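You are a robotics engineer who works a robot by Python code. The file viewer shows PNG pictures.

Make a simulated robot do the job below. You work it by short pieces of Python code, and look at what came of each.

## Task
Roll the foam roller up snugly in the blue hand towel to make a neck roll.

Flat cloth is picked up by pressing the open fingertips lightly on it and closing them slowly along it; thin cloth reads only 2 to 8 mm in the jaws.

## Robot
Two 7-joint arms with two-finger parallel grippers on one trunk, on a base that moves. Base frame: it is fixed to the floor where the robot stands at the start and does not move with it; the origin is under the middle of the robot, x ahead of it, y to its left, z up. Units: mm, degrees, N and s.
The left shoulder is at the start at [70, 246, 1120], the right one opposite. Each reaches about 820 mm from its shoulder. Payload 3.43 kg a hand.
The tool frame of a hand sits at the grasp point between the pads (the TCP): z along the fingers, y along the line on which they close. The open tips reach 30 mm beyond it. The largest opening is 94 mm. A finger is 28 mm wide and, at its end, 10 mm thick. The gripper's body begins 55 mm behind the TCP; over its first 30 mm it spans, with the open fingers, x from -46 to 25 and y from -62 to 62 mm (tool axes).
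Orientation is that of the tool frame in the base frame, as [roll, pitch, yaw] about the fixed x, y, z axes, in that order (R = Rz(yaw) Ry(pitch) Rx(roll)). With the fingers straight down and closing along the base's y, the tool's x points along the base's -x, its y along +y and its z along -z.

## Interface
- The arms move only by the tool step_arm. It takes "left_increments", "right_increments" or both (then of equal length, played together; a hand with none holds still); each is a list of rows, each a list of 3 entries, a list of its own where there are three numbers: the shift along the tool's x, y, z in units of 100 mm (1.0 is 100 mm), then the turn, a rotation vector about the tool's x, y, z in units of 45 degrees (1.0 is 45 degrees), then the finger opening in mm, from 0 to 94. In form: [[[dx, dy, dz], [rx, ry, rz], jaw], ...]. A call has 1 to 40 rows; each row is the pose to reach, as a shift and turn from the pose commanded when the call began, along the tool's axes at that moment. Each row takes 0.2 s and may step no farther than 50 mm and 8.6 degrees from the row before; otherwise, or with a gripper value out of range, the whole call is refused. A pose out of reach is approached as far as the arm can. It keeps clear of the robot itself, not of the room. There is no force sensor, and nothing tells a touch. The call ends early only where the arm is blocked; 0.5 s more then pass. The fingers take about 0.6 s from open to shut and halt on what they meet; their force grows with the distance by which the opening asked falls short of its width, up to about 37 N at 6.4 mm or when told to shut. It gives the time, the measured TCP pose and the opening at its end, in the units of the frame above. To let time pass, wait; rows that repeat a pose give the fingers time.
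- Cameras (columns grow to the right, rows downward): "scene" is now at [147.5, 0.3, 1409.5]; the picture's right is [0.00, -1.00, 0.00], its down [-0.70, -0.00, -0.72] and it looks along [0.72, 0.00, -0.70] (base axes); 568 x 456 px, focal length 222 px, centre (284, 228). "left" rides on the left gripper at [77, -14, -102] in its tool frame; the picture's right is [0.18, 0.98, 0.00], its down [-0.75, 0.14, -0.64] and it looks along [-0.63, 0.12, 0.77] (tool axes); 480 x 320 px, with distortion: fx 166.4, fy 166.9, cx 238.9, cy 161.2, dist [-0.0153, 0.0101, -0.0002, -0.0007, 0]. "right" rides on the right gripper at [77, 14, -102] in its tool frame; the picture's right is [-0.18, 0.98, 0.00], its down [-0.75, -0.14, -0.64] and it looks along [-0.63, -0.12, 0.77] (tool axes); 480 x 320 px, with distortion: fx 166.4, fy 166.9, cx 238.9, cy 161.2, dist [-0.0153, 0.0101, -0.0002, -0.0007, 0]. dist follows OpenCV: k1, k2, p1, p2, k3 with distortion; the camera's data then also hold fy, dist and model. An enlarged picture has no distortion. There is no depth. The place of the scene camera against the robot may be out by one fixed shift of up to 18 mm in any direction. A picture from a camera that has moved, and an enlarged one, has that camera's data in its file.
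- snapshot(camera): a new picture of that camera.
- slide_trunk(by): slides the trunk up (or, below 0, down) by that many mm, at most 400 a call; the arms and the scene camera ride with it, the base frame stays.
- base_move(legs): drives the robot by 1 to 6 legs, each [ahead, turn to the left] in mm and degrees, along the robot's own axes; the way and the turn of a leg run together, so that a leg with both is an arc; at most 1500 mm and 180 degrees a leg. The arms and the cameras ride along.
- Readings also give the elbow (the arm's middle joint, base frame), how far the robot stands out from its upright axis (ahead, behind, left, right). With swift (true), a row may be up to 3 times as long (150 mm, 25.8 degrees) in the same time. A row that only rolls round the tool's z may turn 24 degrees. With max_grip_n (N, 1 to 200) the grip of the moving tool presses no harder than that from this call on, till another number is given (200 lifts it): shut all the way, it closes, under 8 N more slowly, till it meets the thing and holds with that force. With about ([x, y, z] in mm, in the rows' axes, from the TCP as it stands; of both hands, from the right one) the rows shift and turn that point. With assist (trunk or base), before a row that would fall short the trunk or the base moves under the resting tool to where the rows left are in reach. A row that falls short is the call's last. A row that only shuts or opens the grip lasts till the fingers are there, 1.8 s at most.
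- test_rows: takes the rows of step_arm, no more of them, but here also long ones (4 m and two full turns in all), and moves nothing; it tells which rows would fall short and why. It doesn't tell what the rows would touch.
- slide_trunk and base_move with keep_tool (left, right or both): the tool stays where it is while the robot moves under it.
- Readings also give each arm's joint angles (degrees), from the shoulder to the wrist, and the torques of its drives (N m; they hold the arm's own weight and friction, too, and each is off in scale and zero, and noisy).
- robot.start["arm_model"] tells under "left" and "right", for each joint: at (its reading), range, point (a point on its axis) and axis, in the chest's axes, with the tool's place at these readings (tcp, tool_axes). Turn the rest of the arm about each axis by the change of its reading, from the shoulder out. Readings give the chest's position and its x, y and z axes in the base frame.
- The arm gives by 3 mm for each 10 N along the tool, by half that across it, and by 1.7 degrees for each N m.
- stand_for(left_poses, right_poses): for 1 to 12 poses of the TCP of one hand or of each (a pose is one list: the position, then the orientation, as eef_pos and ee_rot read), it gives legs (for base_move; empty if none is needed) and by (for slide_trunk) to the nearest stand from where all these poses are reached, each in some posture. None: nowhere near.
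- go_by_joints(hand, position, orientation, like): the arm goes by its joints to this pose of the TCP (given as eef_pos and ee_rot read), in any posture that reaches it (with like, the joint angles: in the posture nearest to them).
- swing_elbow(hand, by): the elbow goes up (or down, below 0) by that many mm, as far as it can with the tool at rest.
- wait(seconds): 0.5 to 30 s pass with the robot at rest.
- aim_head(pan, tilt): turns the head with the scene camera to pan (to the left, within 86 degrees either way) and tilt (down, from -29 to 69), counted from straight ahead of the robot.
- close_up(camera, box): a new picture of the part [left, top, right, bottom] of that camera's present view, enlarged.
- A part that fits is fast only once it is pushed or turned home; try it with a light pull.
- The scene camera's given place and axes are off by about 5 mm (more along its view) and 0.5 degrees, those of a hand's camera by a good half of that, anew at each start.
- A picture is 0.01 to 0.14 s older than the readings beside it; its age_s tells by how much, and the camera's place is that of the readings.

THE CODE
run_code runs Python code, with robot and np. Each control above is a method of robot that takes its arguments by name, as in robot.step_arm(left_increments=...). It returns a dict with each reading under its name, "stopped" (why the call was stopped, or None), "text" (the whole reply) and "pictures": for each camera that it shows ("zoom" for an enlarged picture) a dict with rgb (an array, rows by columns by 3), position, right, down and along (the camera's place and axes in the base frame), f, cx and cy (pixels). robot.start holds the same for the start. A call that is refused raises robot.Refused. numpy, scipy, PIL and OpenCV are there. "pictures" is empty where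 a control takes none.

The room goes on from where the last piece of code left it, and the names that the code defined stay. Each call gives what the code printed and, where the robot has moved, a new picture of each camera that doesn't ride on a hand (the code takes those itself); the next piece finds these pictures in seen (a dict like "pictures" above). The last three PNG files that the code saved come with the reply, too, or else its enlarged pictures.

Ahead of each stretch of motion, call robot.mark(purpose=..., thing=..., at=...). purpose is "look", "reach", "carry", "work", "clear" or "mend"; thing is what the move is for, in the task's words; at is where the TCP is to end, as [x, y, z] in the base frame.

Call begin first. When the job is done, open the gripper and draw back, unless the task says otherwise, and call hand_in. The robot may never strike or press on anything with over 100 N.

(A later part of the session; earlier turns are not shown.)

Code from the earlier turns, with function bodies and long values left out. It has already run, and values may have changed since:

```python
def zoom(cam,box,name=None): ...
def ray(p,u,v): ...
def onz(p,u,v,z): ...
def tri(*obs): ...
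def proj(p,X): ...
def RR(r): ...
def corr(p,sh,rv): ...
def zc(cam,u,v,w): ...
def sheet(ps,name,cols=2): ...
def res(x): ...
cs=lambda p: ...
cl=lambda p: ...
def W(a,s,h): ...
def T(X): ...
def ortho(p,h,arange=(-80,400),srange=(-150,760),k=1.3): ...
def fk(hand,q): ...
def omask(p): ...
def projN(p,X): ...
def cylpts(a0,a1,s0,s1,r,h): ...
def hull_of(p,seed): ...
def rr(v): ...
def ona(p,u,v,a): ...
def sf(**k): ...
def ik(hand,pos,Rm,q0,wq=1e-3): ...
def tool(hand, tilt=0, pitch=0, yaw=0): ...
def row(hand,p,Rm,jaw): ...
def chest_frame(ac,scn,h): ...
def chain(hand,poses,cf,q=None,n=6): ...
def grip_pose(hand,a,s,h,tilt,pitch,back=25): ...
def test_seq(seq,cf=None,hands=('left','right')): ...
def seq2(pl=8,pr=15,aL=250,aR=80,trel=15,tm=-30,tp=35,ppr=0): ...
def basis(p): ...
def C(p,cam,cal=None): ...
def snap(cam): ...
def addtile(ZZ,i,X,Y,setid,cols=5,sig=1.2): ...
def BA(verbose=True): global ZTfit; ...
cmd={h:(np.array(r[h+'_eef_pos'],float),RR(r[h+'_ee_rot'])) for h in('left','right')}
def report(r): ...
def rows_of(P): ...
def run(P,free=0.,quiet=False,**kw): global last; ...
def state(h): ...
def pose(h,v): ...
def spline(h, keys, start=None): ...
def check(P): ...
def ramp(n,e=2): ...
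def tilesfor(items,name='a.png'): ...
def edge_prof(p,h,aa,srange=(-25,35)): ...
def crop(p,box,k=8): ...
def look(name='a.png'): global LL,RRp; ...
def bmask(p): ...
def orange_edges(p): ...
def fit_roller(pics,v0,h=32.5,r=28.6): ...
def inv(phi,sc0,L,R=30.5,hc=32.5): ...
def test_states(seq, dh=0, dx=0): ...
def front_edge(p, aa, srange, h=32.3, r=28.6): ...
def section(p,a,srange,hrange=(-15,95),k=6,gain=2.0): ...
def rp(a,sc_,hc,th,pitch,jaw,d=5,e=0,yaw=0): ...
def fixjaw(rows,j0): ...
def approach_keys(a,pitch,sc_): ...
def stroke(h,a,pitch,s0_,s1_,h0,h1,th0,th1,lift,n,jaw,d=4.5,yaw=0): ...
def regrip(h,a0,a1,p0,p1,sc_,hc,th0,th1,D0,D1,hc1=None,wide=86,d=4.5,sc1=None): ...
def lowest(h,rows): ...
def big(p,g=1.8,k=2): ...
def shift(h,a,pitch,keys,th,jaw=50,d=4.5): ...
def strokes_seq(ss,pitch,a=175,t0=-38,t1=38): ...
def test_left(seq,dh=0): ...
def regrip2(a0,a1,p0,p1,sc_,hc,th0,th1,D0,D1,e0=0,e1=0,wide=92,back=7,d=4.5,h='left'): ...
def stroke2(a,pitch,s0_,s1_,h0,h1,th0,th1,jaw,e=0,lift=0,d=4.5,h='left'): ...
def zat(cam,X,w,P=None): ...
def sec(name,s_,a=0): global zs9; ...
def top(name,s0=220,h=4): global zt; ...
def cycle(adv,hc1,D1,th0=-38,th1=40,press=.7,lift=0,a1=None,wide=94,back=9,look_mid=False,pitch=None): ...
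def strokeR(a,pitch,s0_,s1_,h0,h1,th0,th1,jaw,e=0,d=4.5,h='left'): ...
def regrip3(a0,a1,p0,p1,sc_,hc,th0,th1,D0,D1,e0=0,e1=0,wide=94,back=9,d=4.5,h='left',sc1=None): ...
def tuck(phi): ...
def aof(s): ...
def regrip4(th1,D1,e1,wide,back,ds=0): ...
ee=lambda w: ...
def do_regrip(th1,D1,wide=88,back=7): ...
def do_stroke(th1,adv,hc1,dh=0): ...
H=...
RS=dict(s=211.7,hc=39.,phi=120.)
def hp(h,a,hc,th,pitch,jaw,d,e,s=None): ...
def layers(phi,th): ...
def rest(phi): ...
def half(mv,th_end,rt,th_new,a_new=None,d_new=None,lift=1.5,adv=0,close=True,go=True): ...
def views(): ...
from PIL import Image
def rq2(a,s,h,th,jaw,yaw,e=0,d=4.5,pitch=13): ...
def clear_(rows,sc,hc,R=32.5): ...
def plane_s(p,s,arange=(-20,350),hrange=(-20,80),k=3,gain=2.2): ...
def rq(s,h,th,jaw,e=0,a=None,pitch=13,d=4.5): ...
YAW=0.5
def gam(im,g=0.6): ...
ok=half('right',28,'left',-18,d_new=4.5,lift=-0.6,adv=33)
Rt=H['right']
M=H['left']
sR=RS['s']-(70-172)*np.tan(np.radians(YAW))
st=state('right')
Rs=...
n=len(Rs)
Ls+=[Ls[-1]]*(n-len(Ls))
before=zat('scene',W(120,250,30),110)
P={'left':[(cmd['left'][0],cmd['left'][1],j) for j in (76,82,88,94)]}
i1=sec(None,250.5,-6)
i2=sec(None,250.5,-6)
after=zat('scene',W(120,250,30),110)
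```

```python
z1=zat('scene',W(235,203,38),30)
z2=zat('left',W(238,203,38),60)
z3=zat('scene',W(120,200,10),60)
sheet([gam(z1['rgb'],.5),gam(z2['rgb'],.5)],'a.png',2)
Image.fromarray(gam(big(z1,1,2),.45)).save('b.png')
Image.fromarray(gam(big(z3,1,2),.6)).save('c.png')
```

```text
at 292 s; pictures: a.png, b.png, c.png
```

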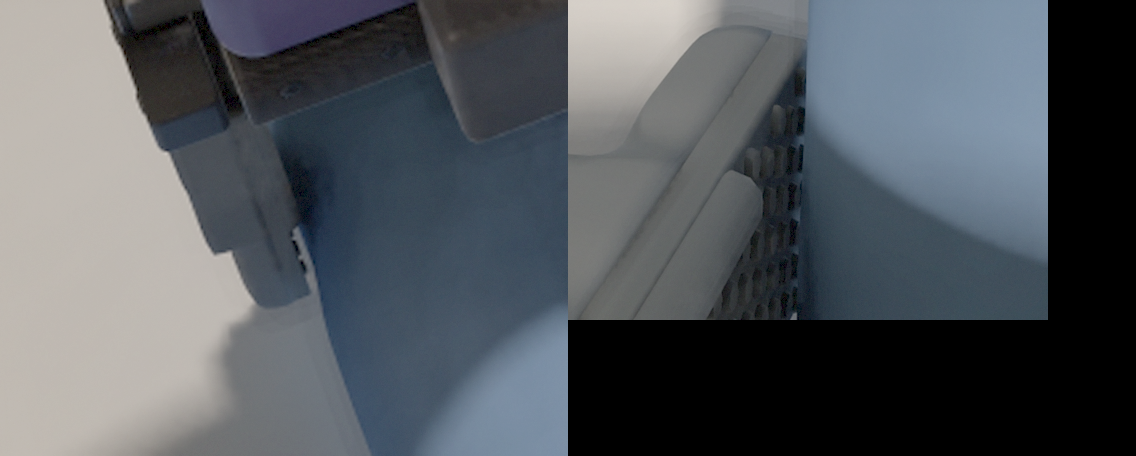

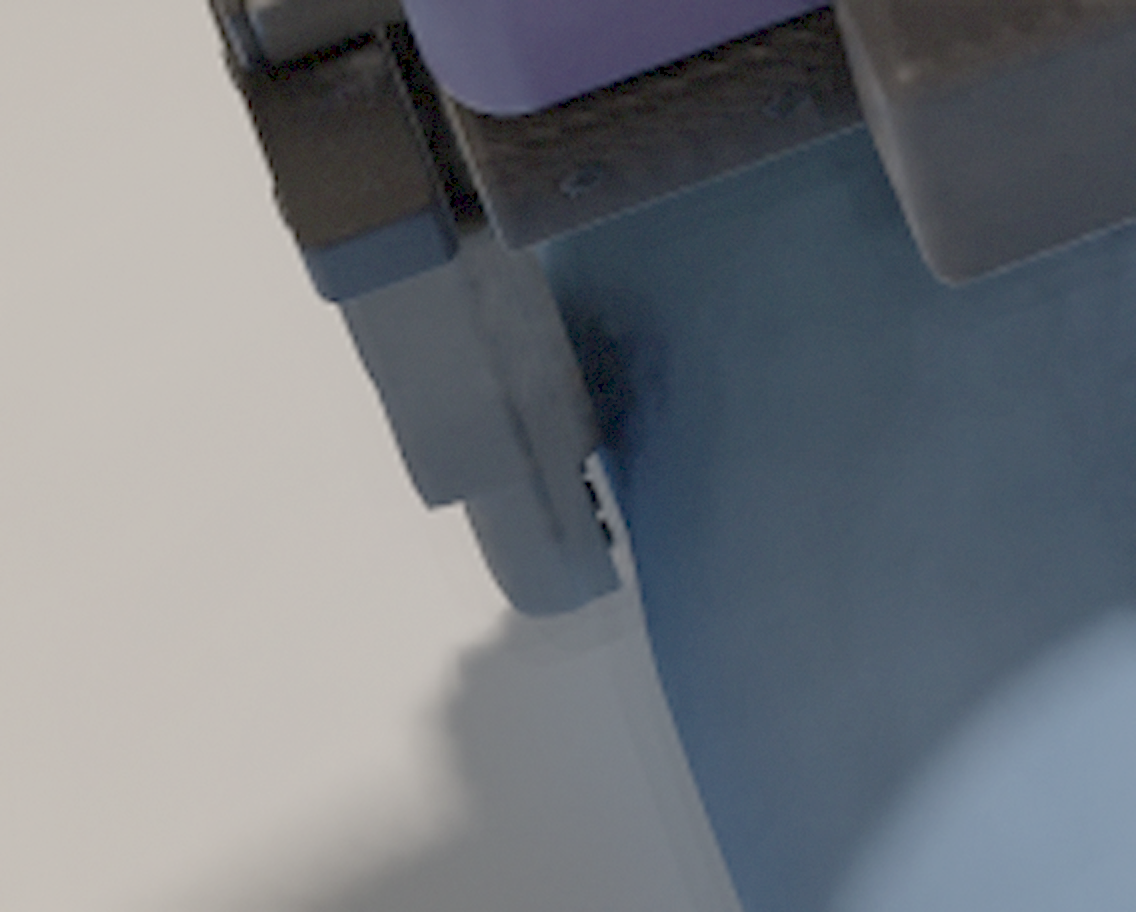

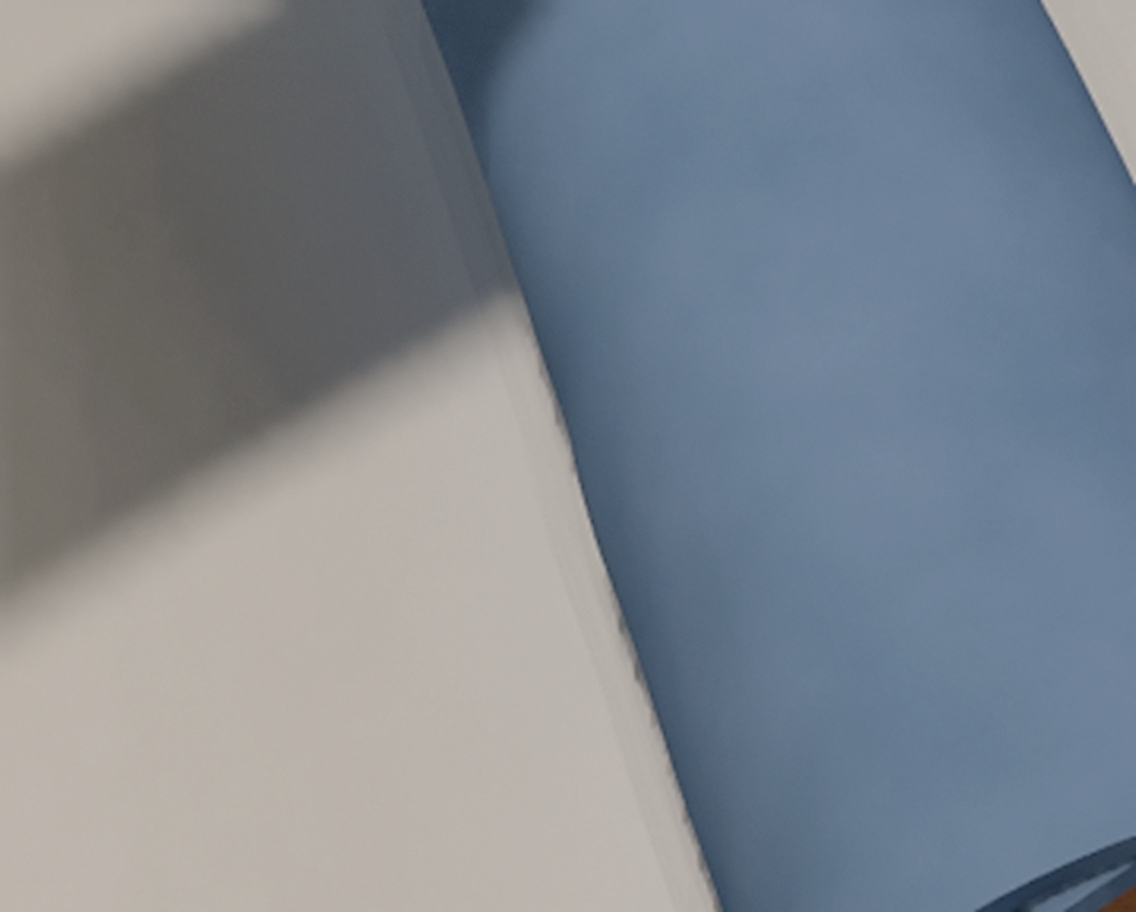

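```python
s0=state('left');print(s0.round(1))
rows=[pose('left',s0+np.array([0,-5.5*u,0,0,0,0,0])) for u in ramp(4,1.5)]
P={'left':rows}
robot.mark(purpose='clear',thing='foam roller in the towel',at=rows[-1][0].round().tolist())
r=run(P)
i3=sec(None,250.5,-6);sheet([i2,i3],'a.png',2)
after2=zat('scene',W(120,250,30),110)
sheet([ortho(p,38,(-30,260),(180,320),3.2) for p in(after,after2)],'b.png',2)
z1=zat('scene',W(235,203,38),30);Image.fromarray(gam(z1['rgb'],.45)).save('c.png')
```

```text
[238.  248.4  33.3  -1.   13.    0.5  94. ]
left tcp [231.  244.2  62.7] tip [237.7 244.6  33.5] err [-0.3  1.7  0.2] rot err [ 0.  -0.1 -0. ] w 93.9 q [99.0, 33.0, 71.0, 84.0, -68.0, -87.0, -74.0] tau [18.32, -0.78, 7.55, -3.19, -0.21, 0.14, 0.34]
right tcp [ -8.4 433.7 234.7] tip [ -1.4 431.  205.7] err [-1.4  1.   0.6] rot err [-0.   0.1  0.2] w 93.9 q [106.0, 46.0, 94.0, 110.0, 68.0, 105.0, -162.0] tau [12.7, -0.19, 8.22, -1.54, -0.03, -0.19, 0.13]
t 293.2 stopped None chest z 1111.0
["left joints allow a turn about the tool's z of: [100.0, -300.0]"]
at 293 s; pictures: scene, a.png, b.png, c.png
```

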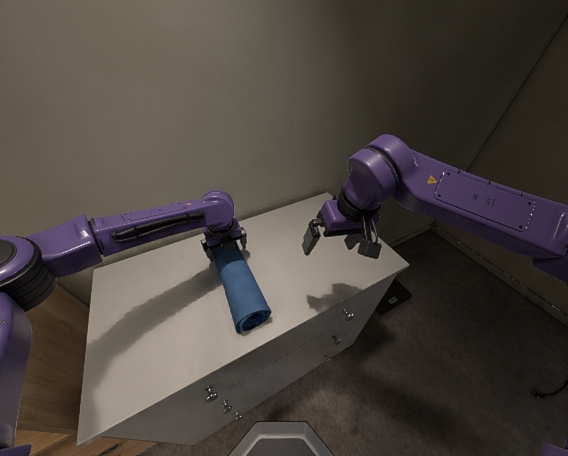

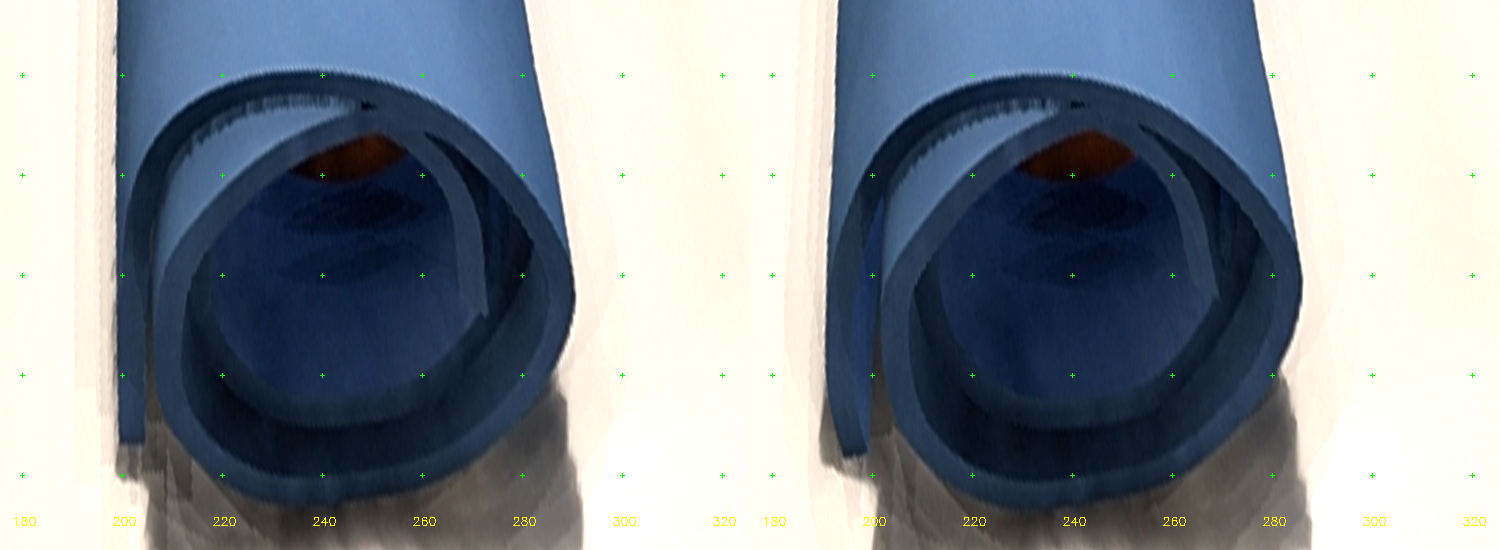

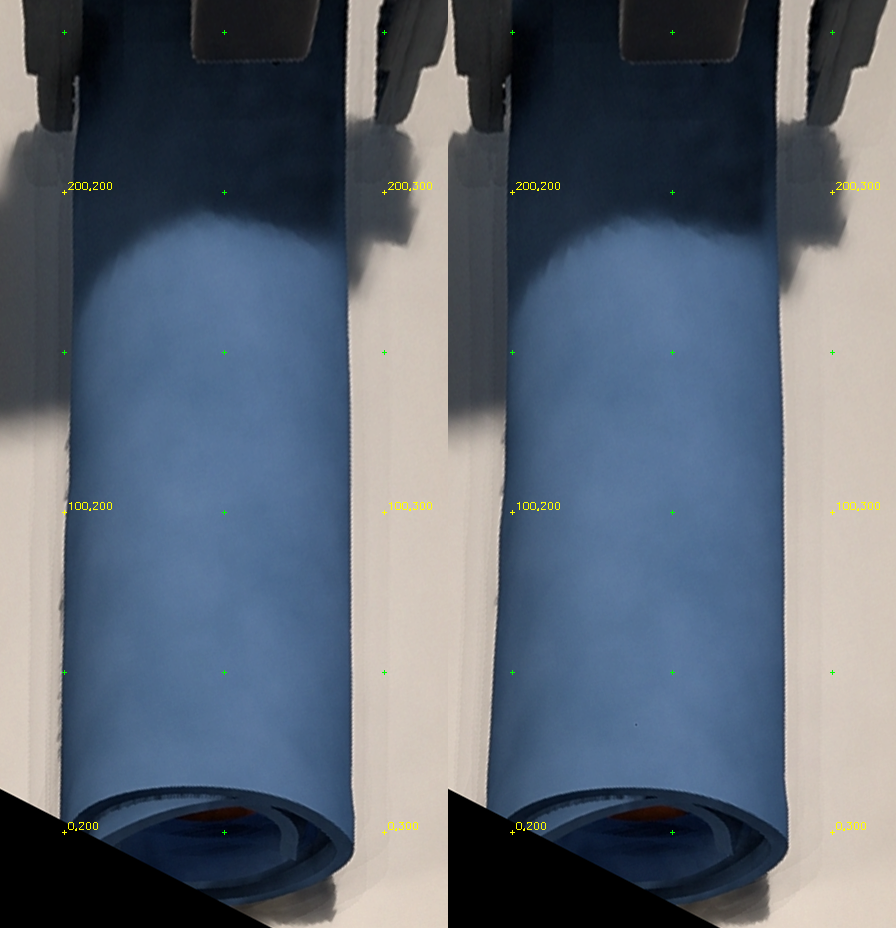

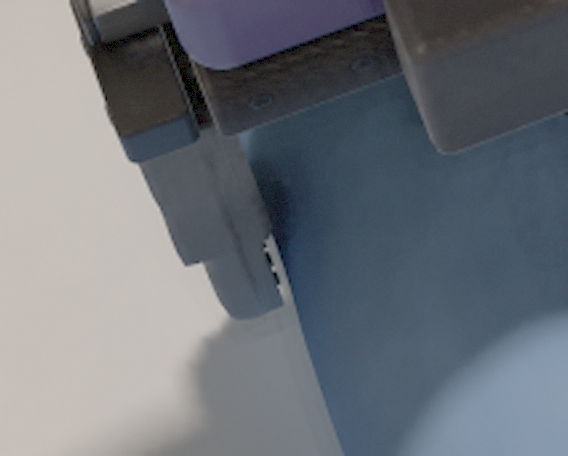

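```python
s0=state('left');print(s0.round(1))
rows=[pose('left',s0+np.array([0,-4.5*u,0,0,0,0,0])) for u in ramp(5,1.5)]
P={'left':rows}
robot.mark(purpose='clear',thing='foam roller in the towel',at=rows[-1][0].round().tolist())
r=run(P)
i4=sec(None,250.5,-6);sheet([i3,i4],'a.png',2)
after3=zat('scene',W(120,250,30),110)
sheet([ortho(p,38,(-30,260),(170,310),3.2) for p in(after2,after3)],'b.png',2)
z1=zat('scene',W(235,203,38),30);Image.fromarray(gam(z1['rgb'],.45)).save('c.png')
```

```text
[238.  242.9  33.3  -1.   13.    0.5  94. ]
left tcp [231.  239.1  63.4] tip [237.7 239.5  34.2] err [-0.2  1.1  0.9] rot err [ 0.1 -0.1 -0.1] w 93.9 q [100.0, 34.0, 71.0, 86.0, -68.0, -87.0, -74.0] tau [18.09, -0.7, 7.9, -3.72, -0.14, 0.09, 0.37]
right tcp [ -8.5 433.8 234.7] tip [ -1.5 431.1 205.7] err [-1.6  1.1  0.6] rot err [-0.   0.1  0.2] w 93.9 q [106.0, 46.0, 94.0, 110.0, 68.0, 105.0, -162.0] tau [11.93, 0.21, 8.15, -1.78, -0.04, -0.2, 0.12]
t 294.6 stopped None chest z 1111.0
["left joints allow a turn about the tool's z of: [100.0, -300.0]"]
at 295 s; pictures: scene, a.png, b.png, c.png
```

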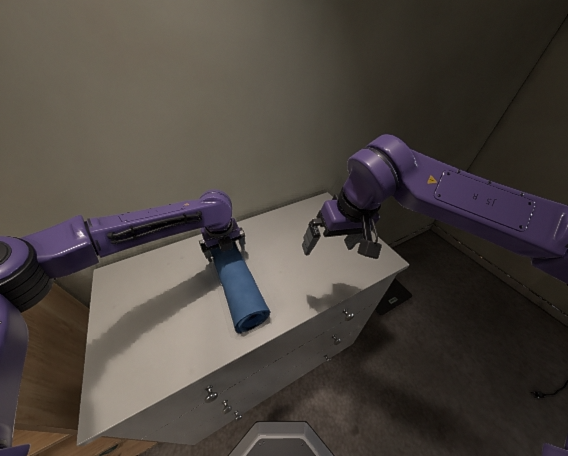

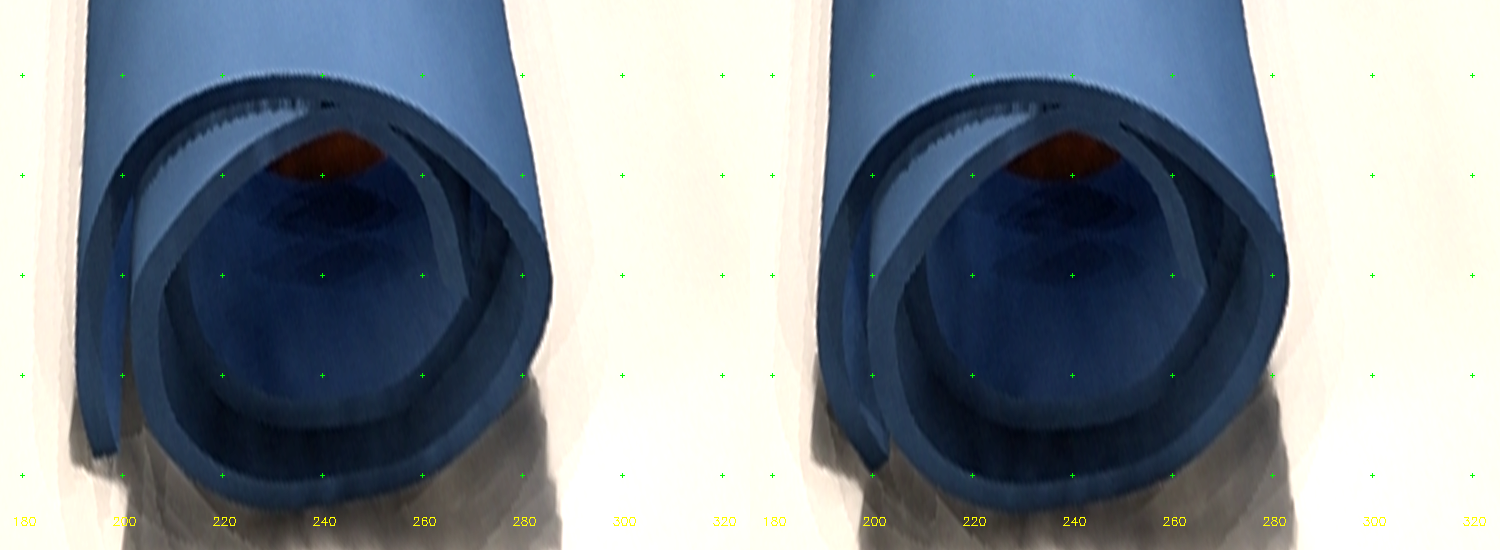

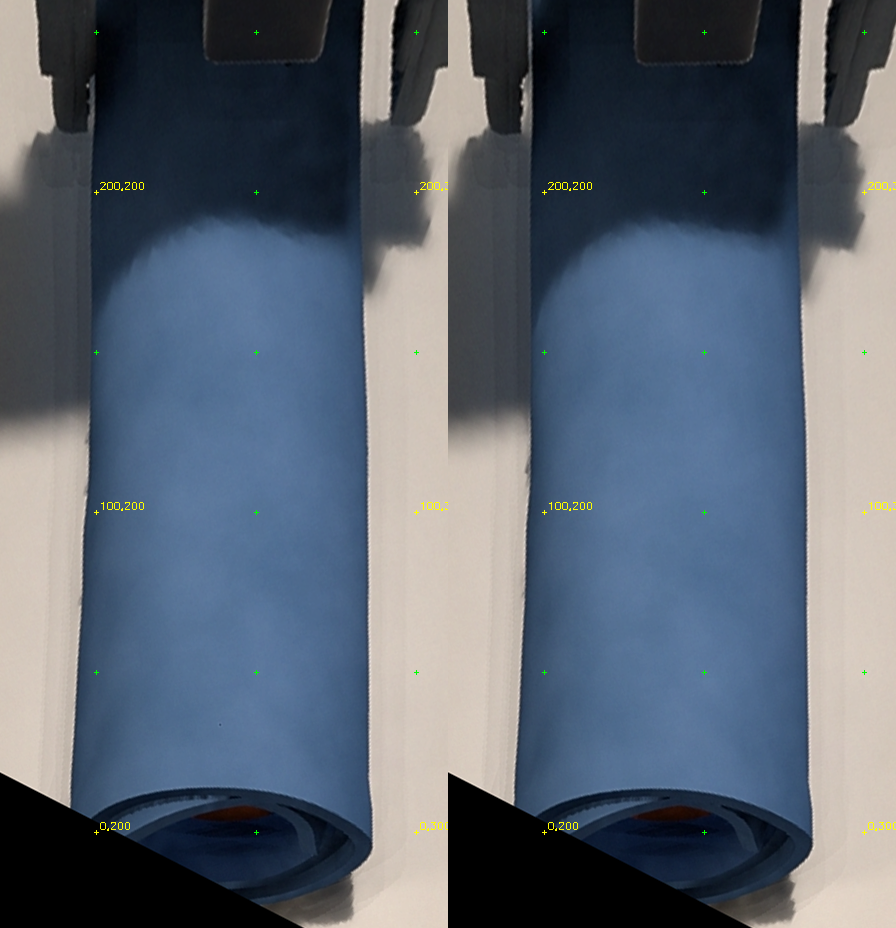

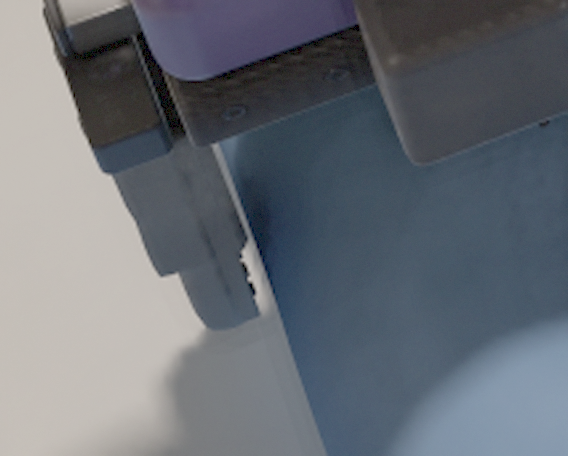

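```python
r=robot.wait(seconds=3)
i5=sec(None,250.5,-6);sheet([i4,i5],'a.png',2)
after4=zat('scene',W(120,250,30),110)
sheet([ortho(p,38,(-30,260),(170,310),3.2) for p in(after3,after4)],'b.png',2)
z1b=zat('scene',W(235,203,38),30);sheet([gam(z1['rgb'],.45),gam(z1b['rgb'],.45)],'c.png',2)
```

```text
at 298 s; pictures: scene, a.png, b.png, c.png
```

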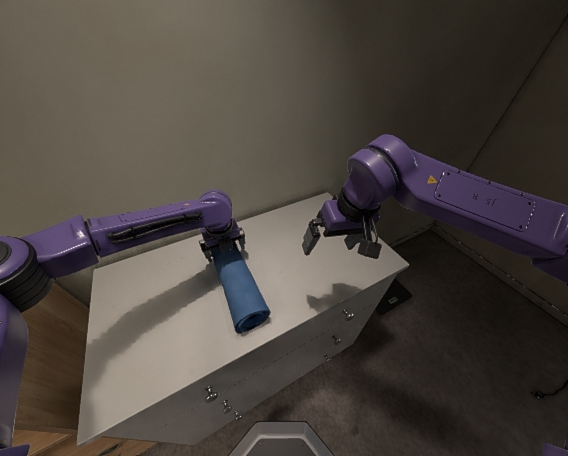

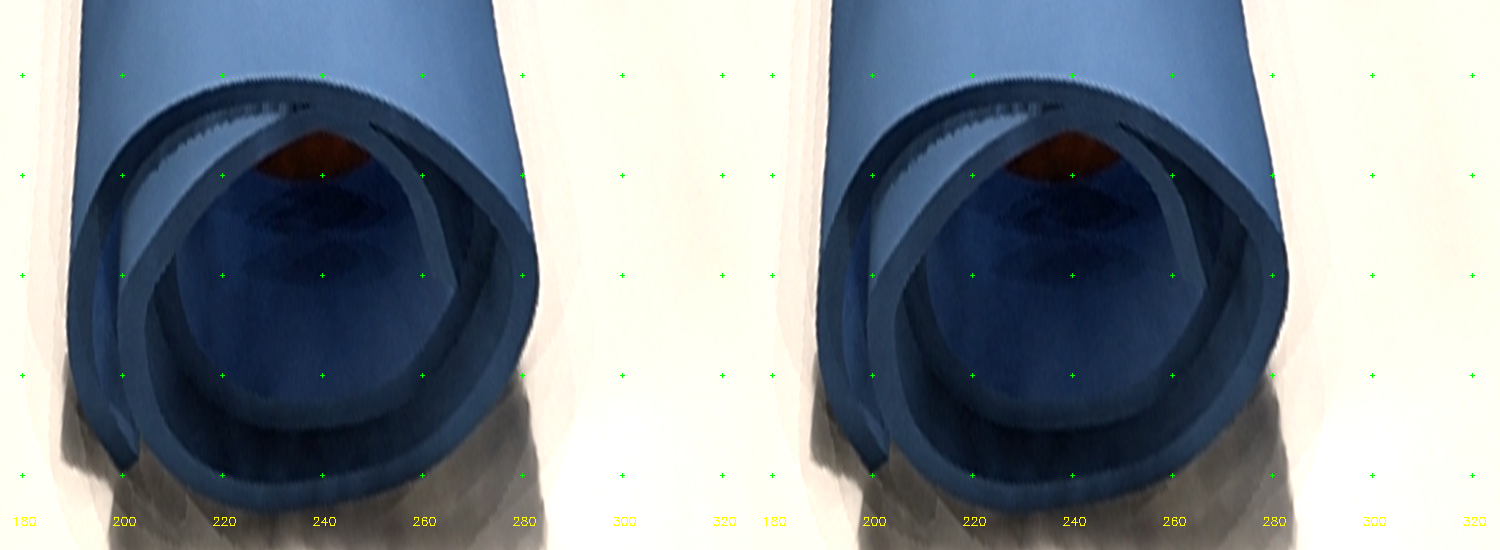

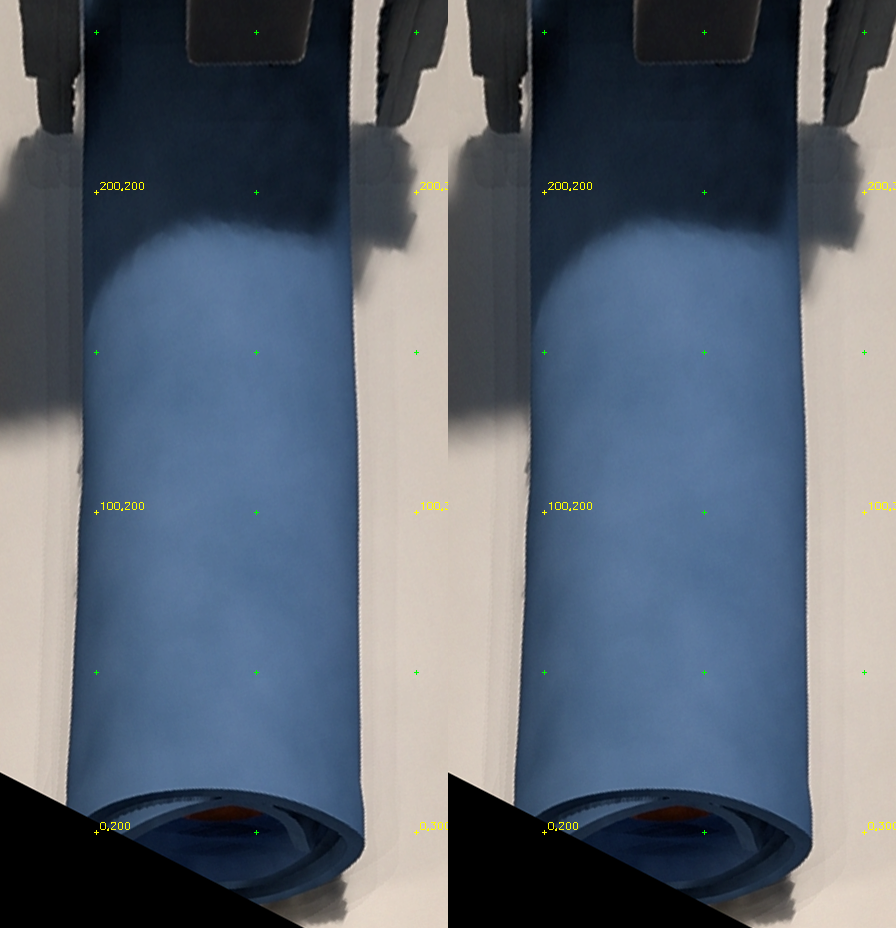

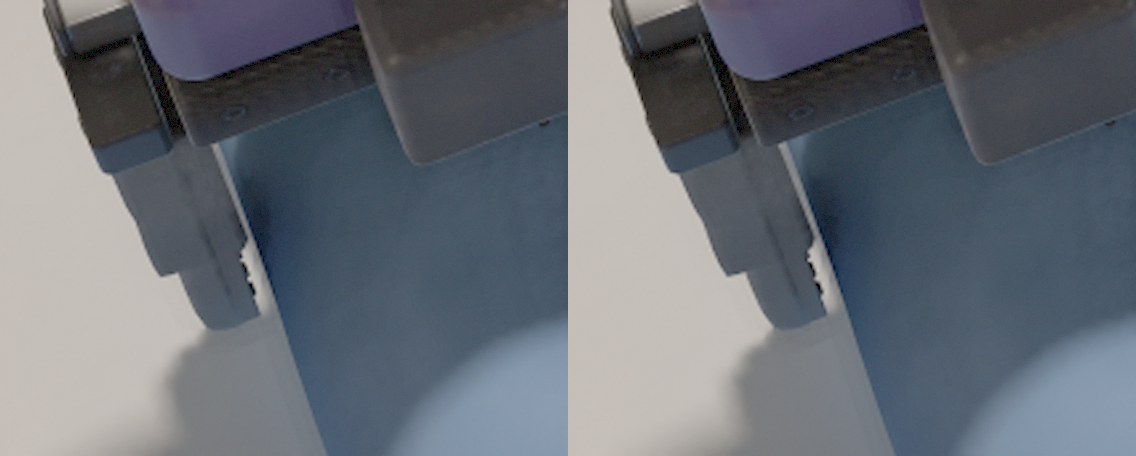

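```python
s0=state('left');print(s0.round(1))
rows=[pose('left',s0+np.array([0,-2.6*min(1,u*4),26*u,0,0,0,0])) for u in ramp(7,2)]
P={'left':rows}
if check(P):
    robot.mark(purpose='clear',thing='foam roller in the towel',at=rows[-1][0].round().tolist())
    r=run(P)
    i6=sec(None,250.5,-6);sheet([i5,i6],'a.png',2)
    after5=zat('scene',W(120,250,30),110)
    sheet([ortho(p,38,(-30,260),(170,310),3.2) for p in(after4,after5)],'b.png',2)
    look('c.png')
```

```text
[238.  238.4  33.3  -1.   13.    0.5  94. ]
left 7 rows, max step [4.8 0. ]
every row is in reach
left tcp [231.4 236.6  89.9] tip [238.1 237.   60.7] err [0.1 1.2 1.4] rot err [ 0.1 -0.1 -0. ] w 93.9 q [103.0, 34.0, 71.0, 86.0, -65.0, -90.0, -74.0] tau [18.49, -1.38, 7.92, -3.55, -0.08, -0.06, 0.31]
right tcp [ -8.4 433.7 234.7] tip [ -1.4 431.  205.7] err [-1.4  1.   0.6] rot err [-0.   0.1  0.2] w 93.9 q [106.0, 46.0, 94.0, 110.0, 68.0, 105.0, -162.0] tau [12.05, 0.31, 8.44, -1.25, -0.09, -0.26, 0.1]
t 299.5 stopped None chest z 1111.0
["left joints allow a turn about the tool's z of: [100.0, -300.0]"]
at 299 s; pictures: scene, a.png, b.png, c.png
```

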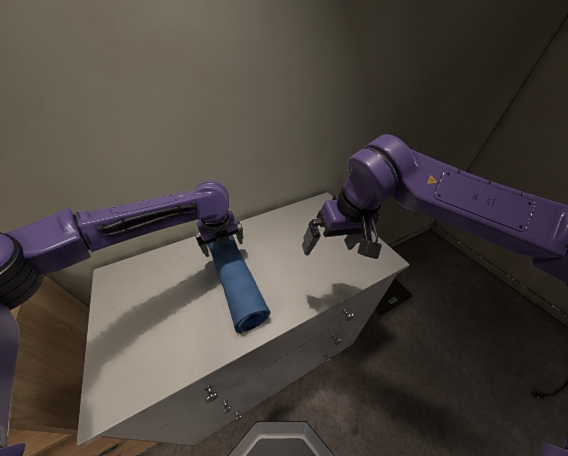

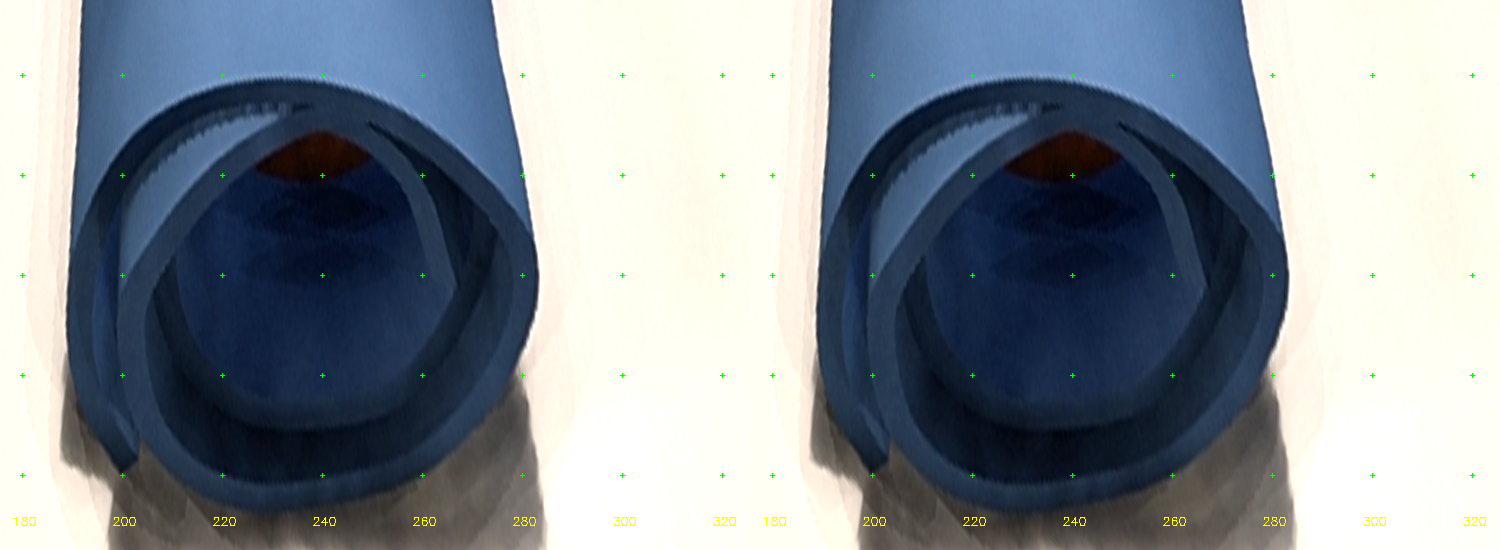

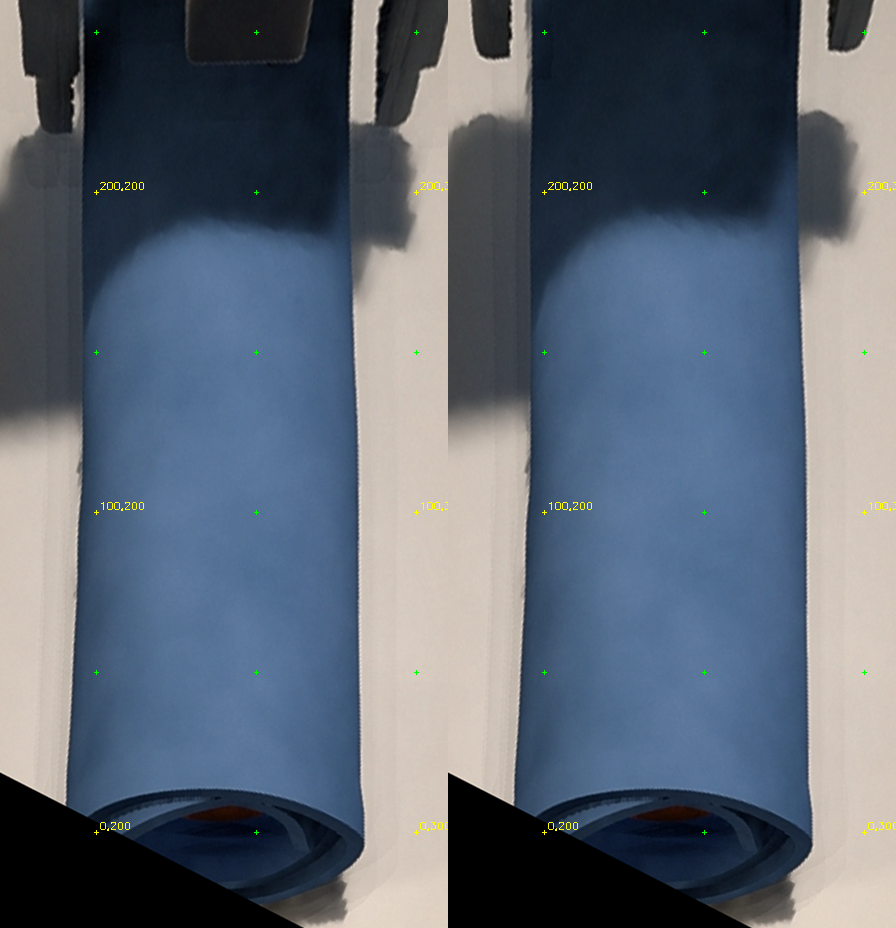

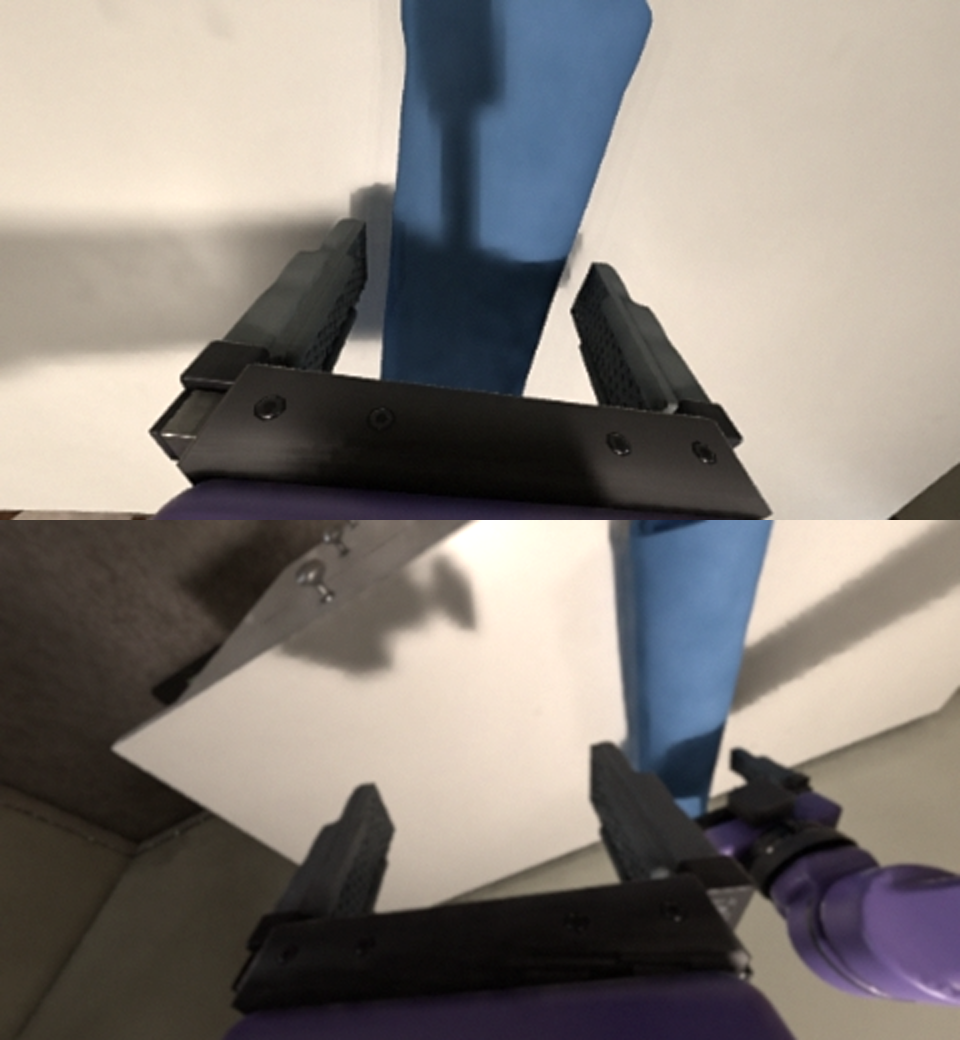

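```python
s0=state('left')
rows=spline('left',[(3,[237,s0[1],108,-1,12,0.5,94]),(6,[224,185,175,-2,10,0,94]),(11,[195,60,228,0,6,0,94])])
P={'left':rows};print(np.round(lowest('left',rows),1))
if check(P):
    robot.mark(purpose='clear',thing='foam roller in the towel',at=rows[-1][0].round().tolist())
    r=run(P)
    r=robot.wait(seconds=10)
    i7=sec(None,250.5,-6);sheet([i6,i7],'a.png',2)
    zs=zat('scene',W(160,237,35),140);zl=zat('left',W(170,237,35),260)
    Image.fromarray(ortho(zs,38,(-40,400),(150,330),2.2)).save('b.png')
    look('c.png')
```

```text
[ 70.9  87.3 105.4 127.6 152.1 171.7 186.3 199.9 211.8 221.1 227.2]
left 11 rows, max step [32.4  1.2]
every row is in reach
left tcp [193.1  62.  256.5] tip [196.2  62.1 226.7] err [ 1.2  2.  -1.3] rot err [-0.2 -0.  -0.1] w 93.9 q [127.0, 64.0, 72.0, 106.0, -35.0, -121.0, -71.0] tau [13.0, -5.04, 7.6, -4.36, 0.01, -0.03, 0.42]
right tcp [ -7.1 432.4 233.1] tip [ -0.1 429.6 204.1] err [-0.1 -0.3 -1. ] rot err [0.1 0.  0.2] w 93.9 q [105.0, 46.0, 94.0, 110.0, 68.0, 104.0, -162.0] tau [13.03, -0.04, 8.33, -1.28, -0.08, -0.19, 0.15]
t 302.2 stopped None chest z 1113.4
["left joints allow a turn about the tool's z of: [130.0, -330.0]"]
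at 312 s; pictures: scene, a.png, b.png, c.png
```

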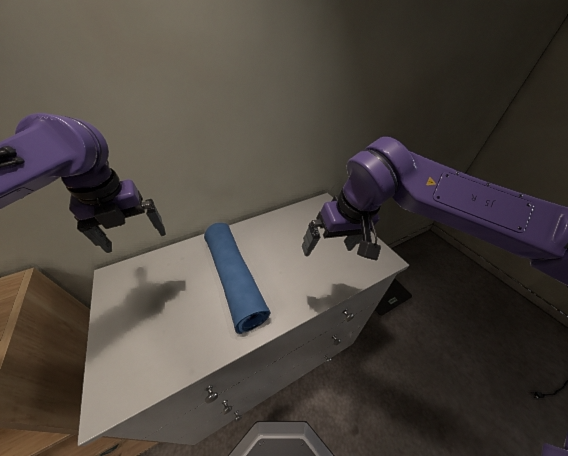

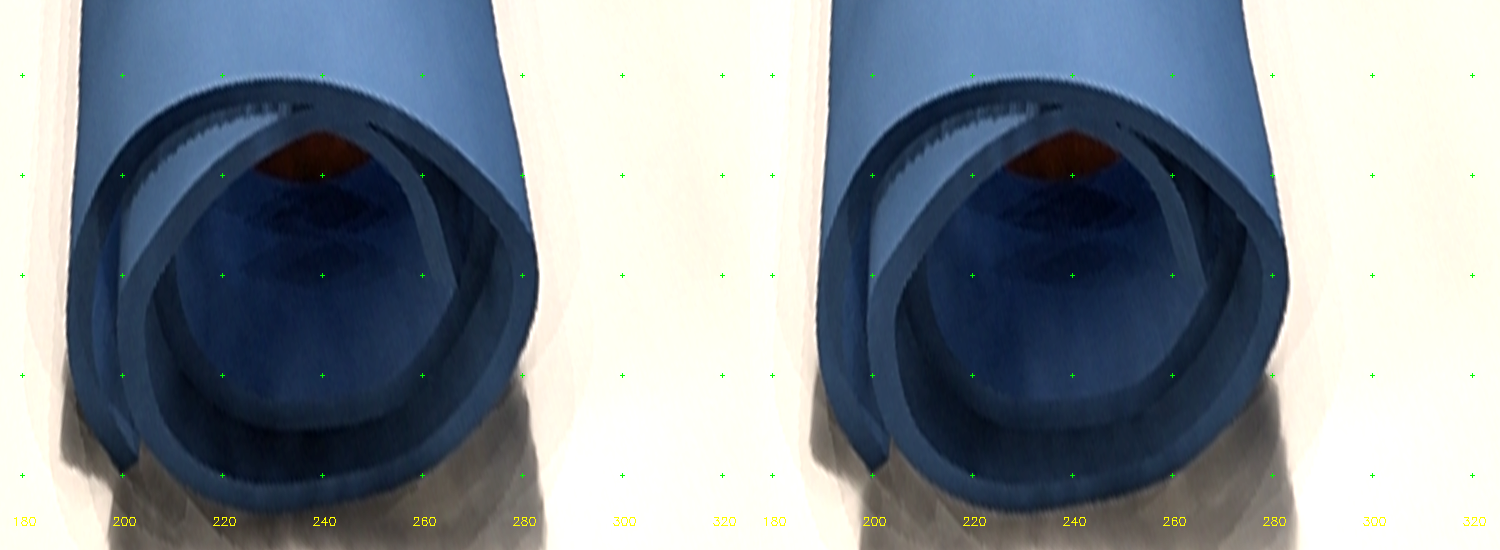

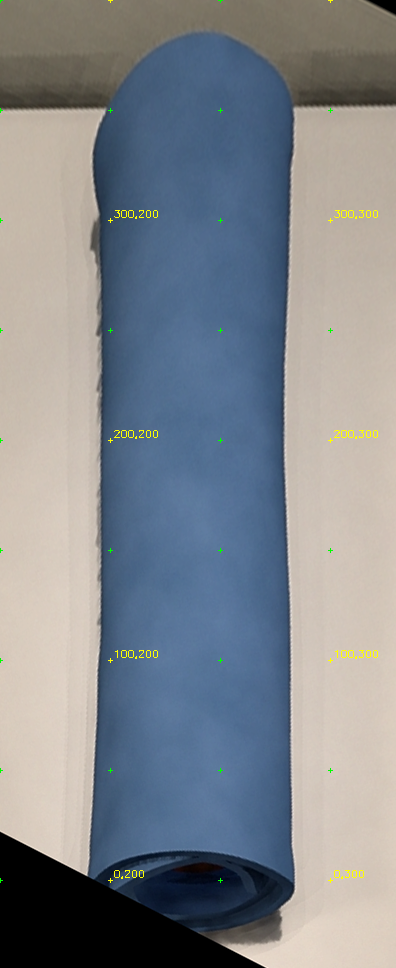

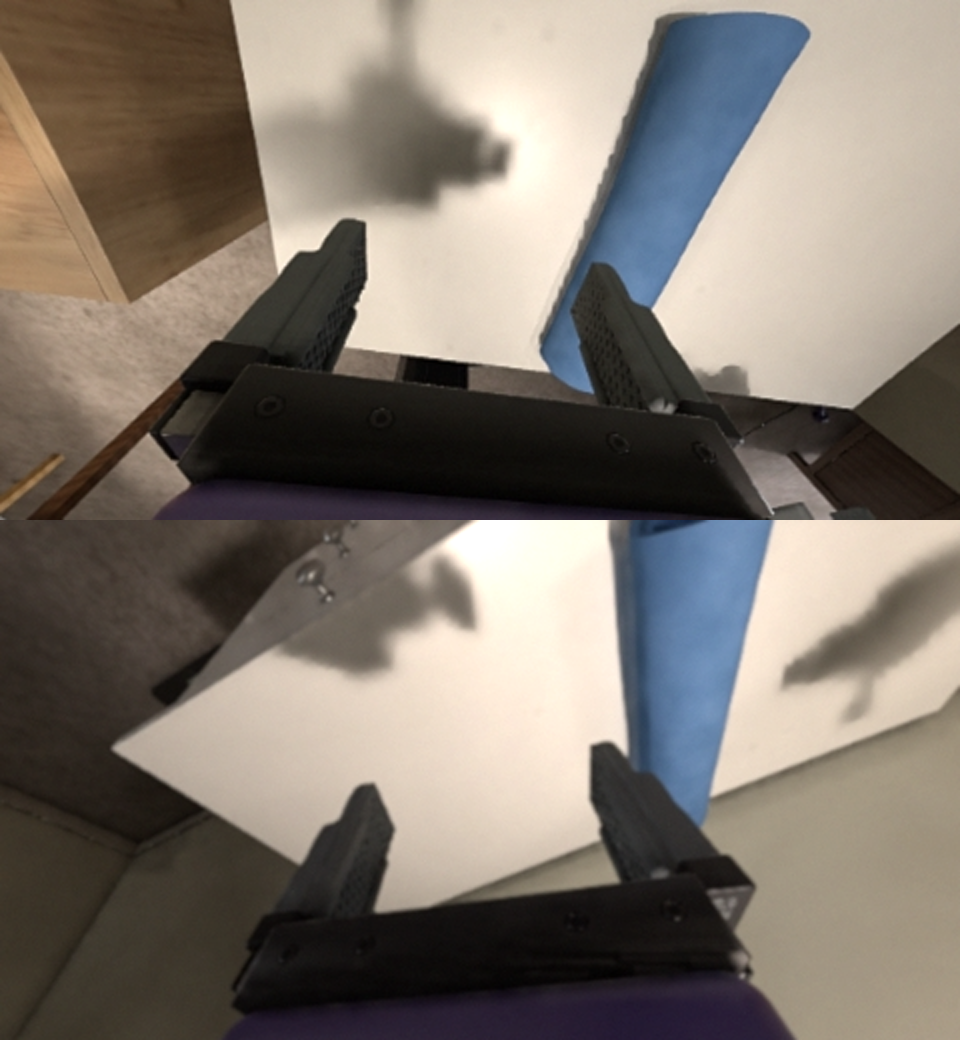

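Request:
hand_in()

```text
Handed in.
```

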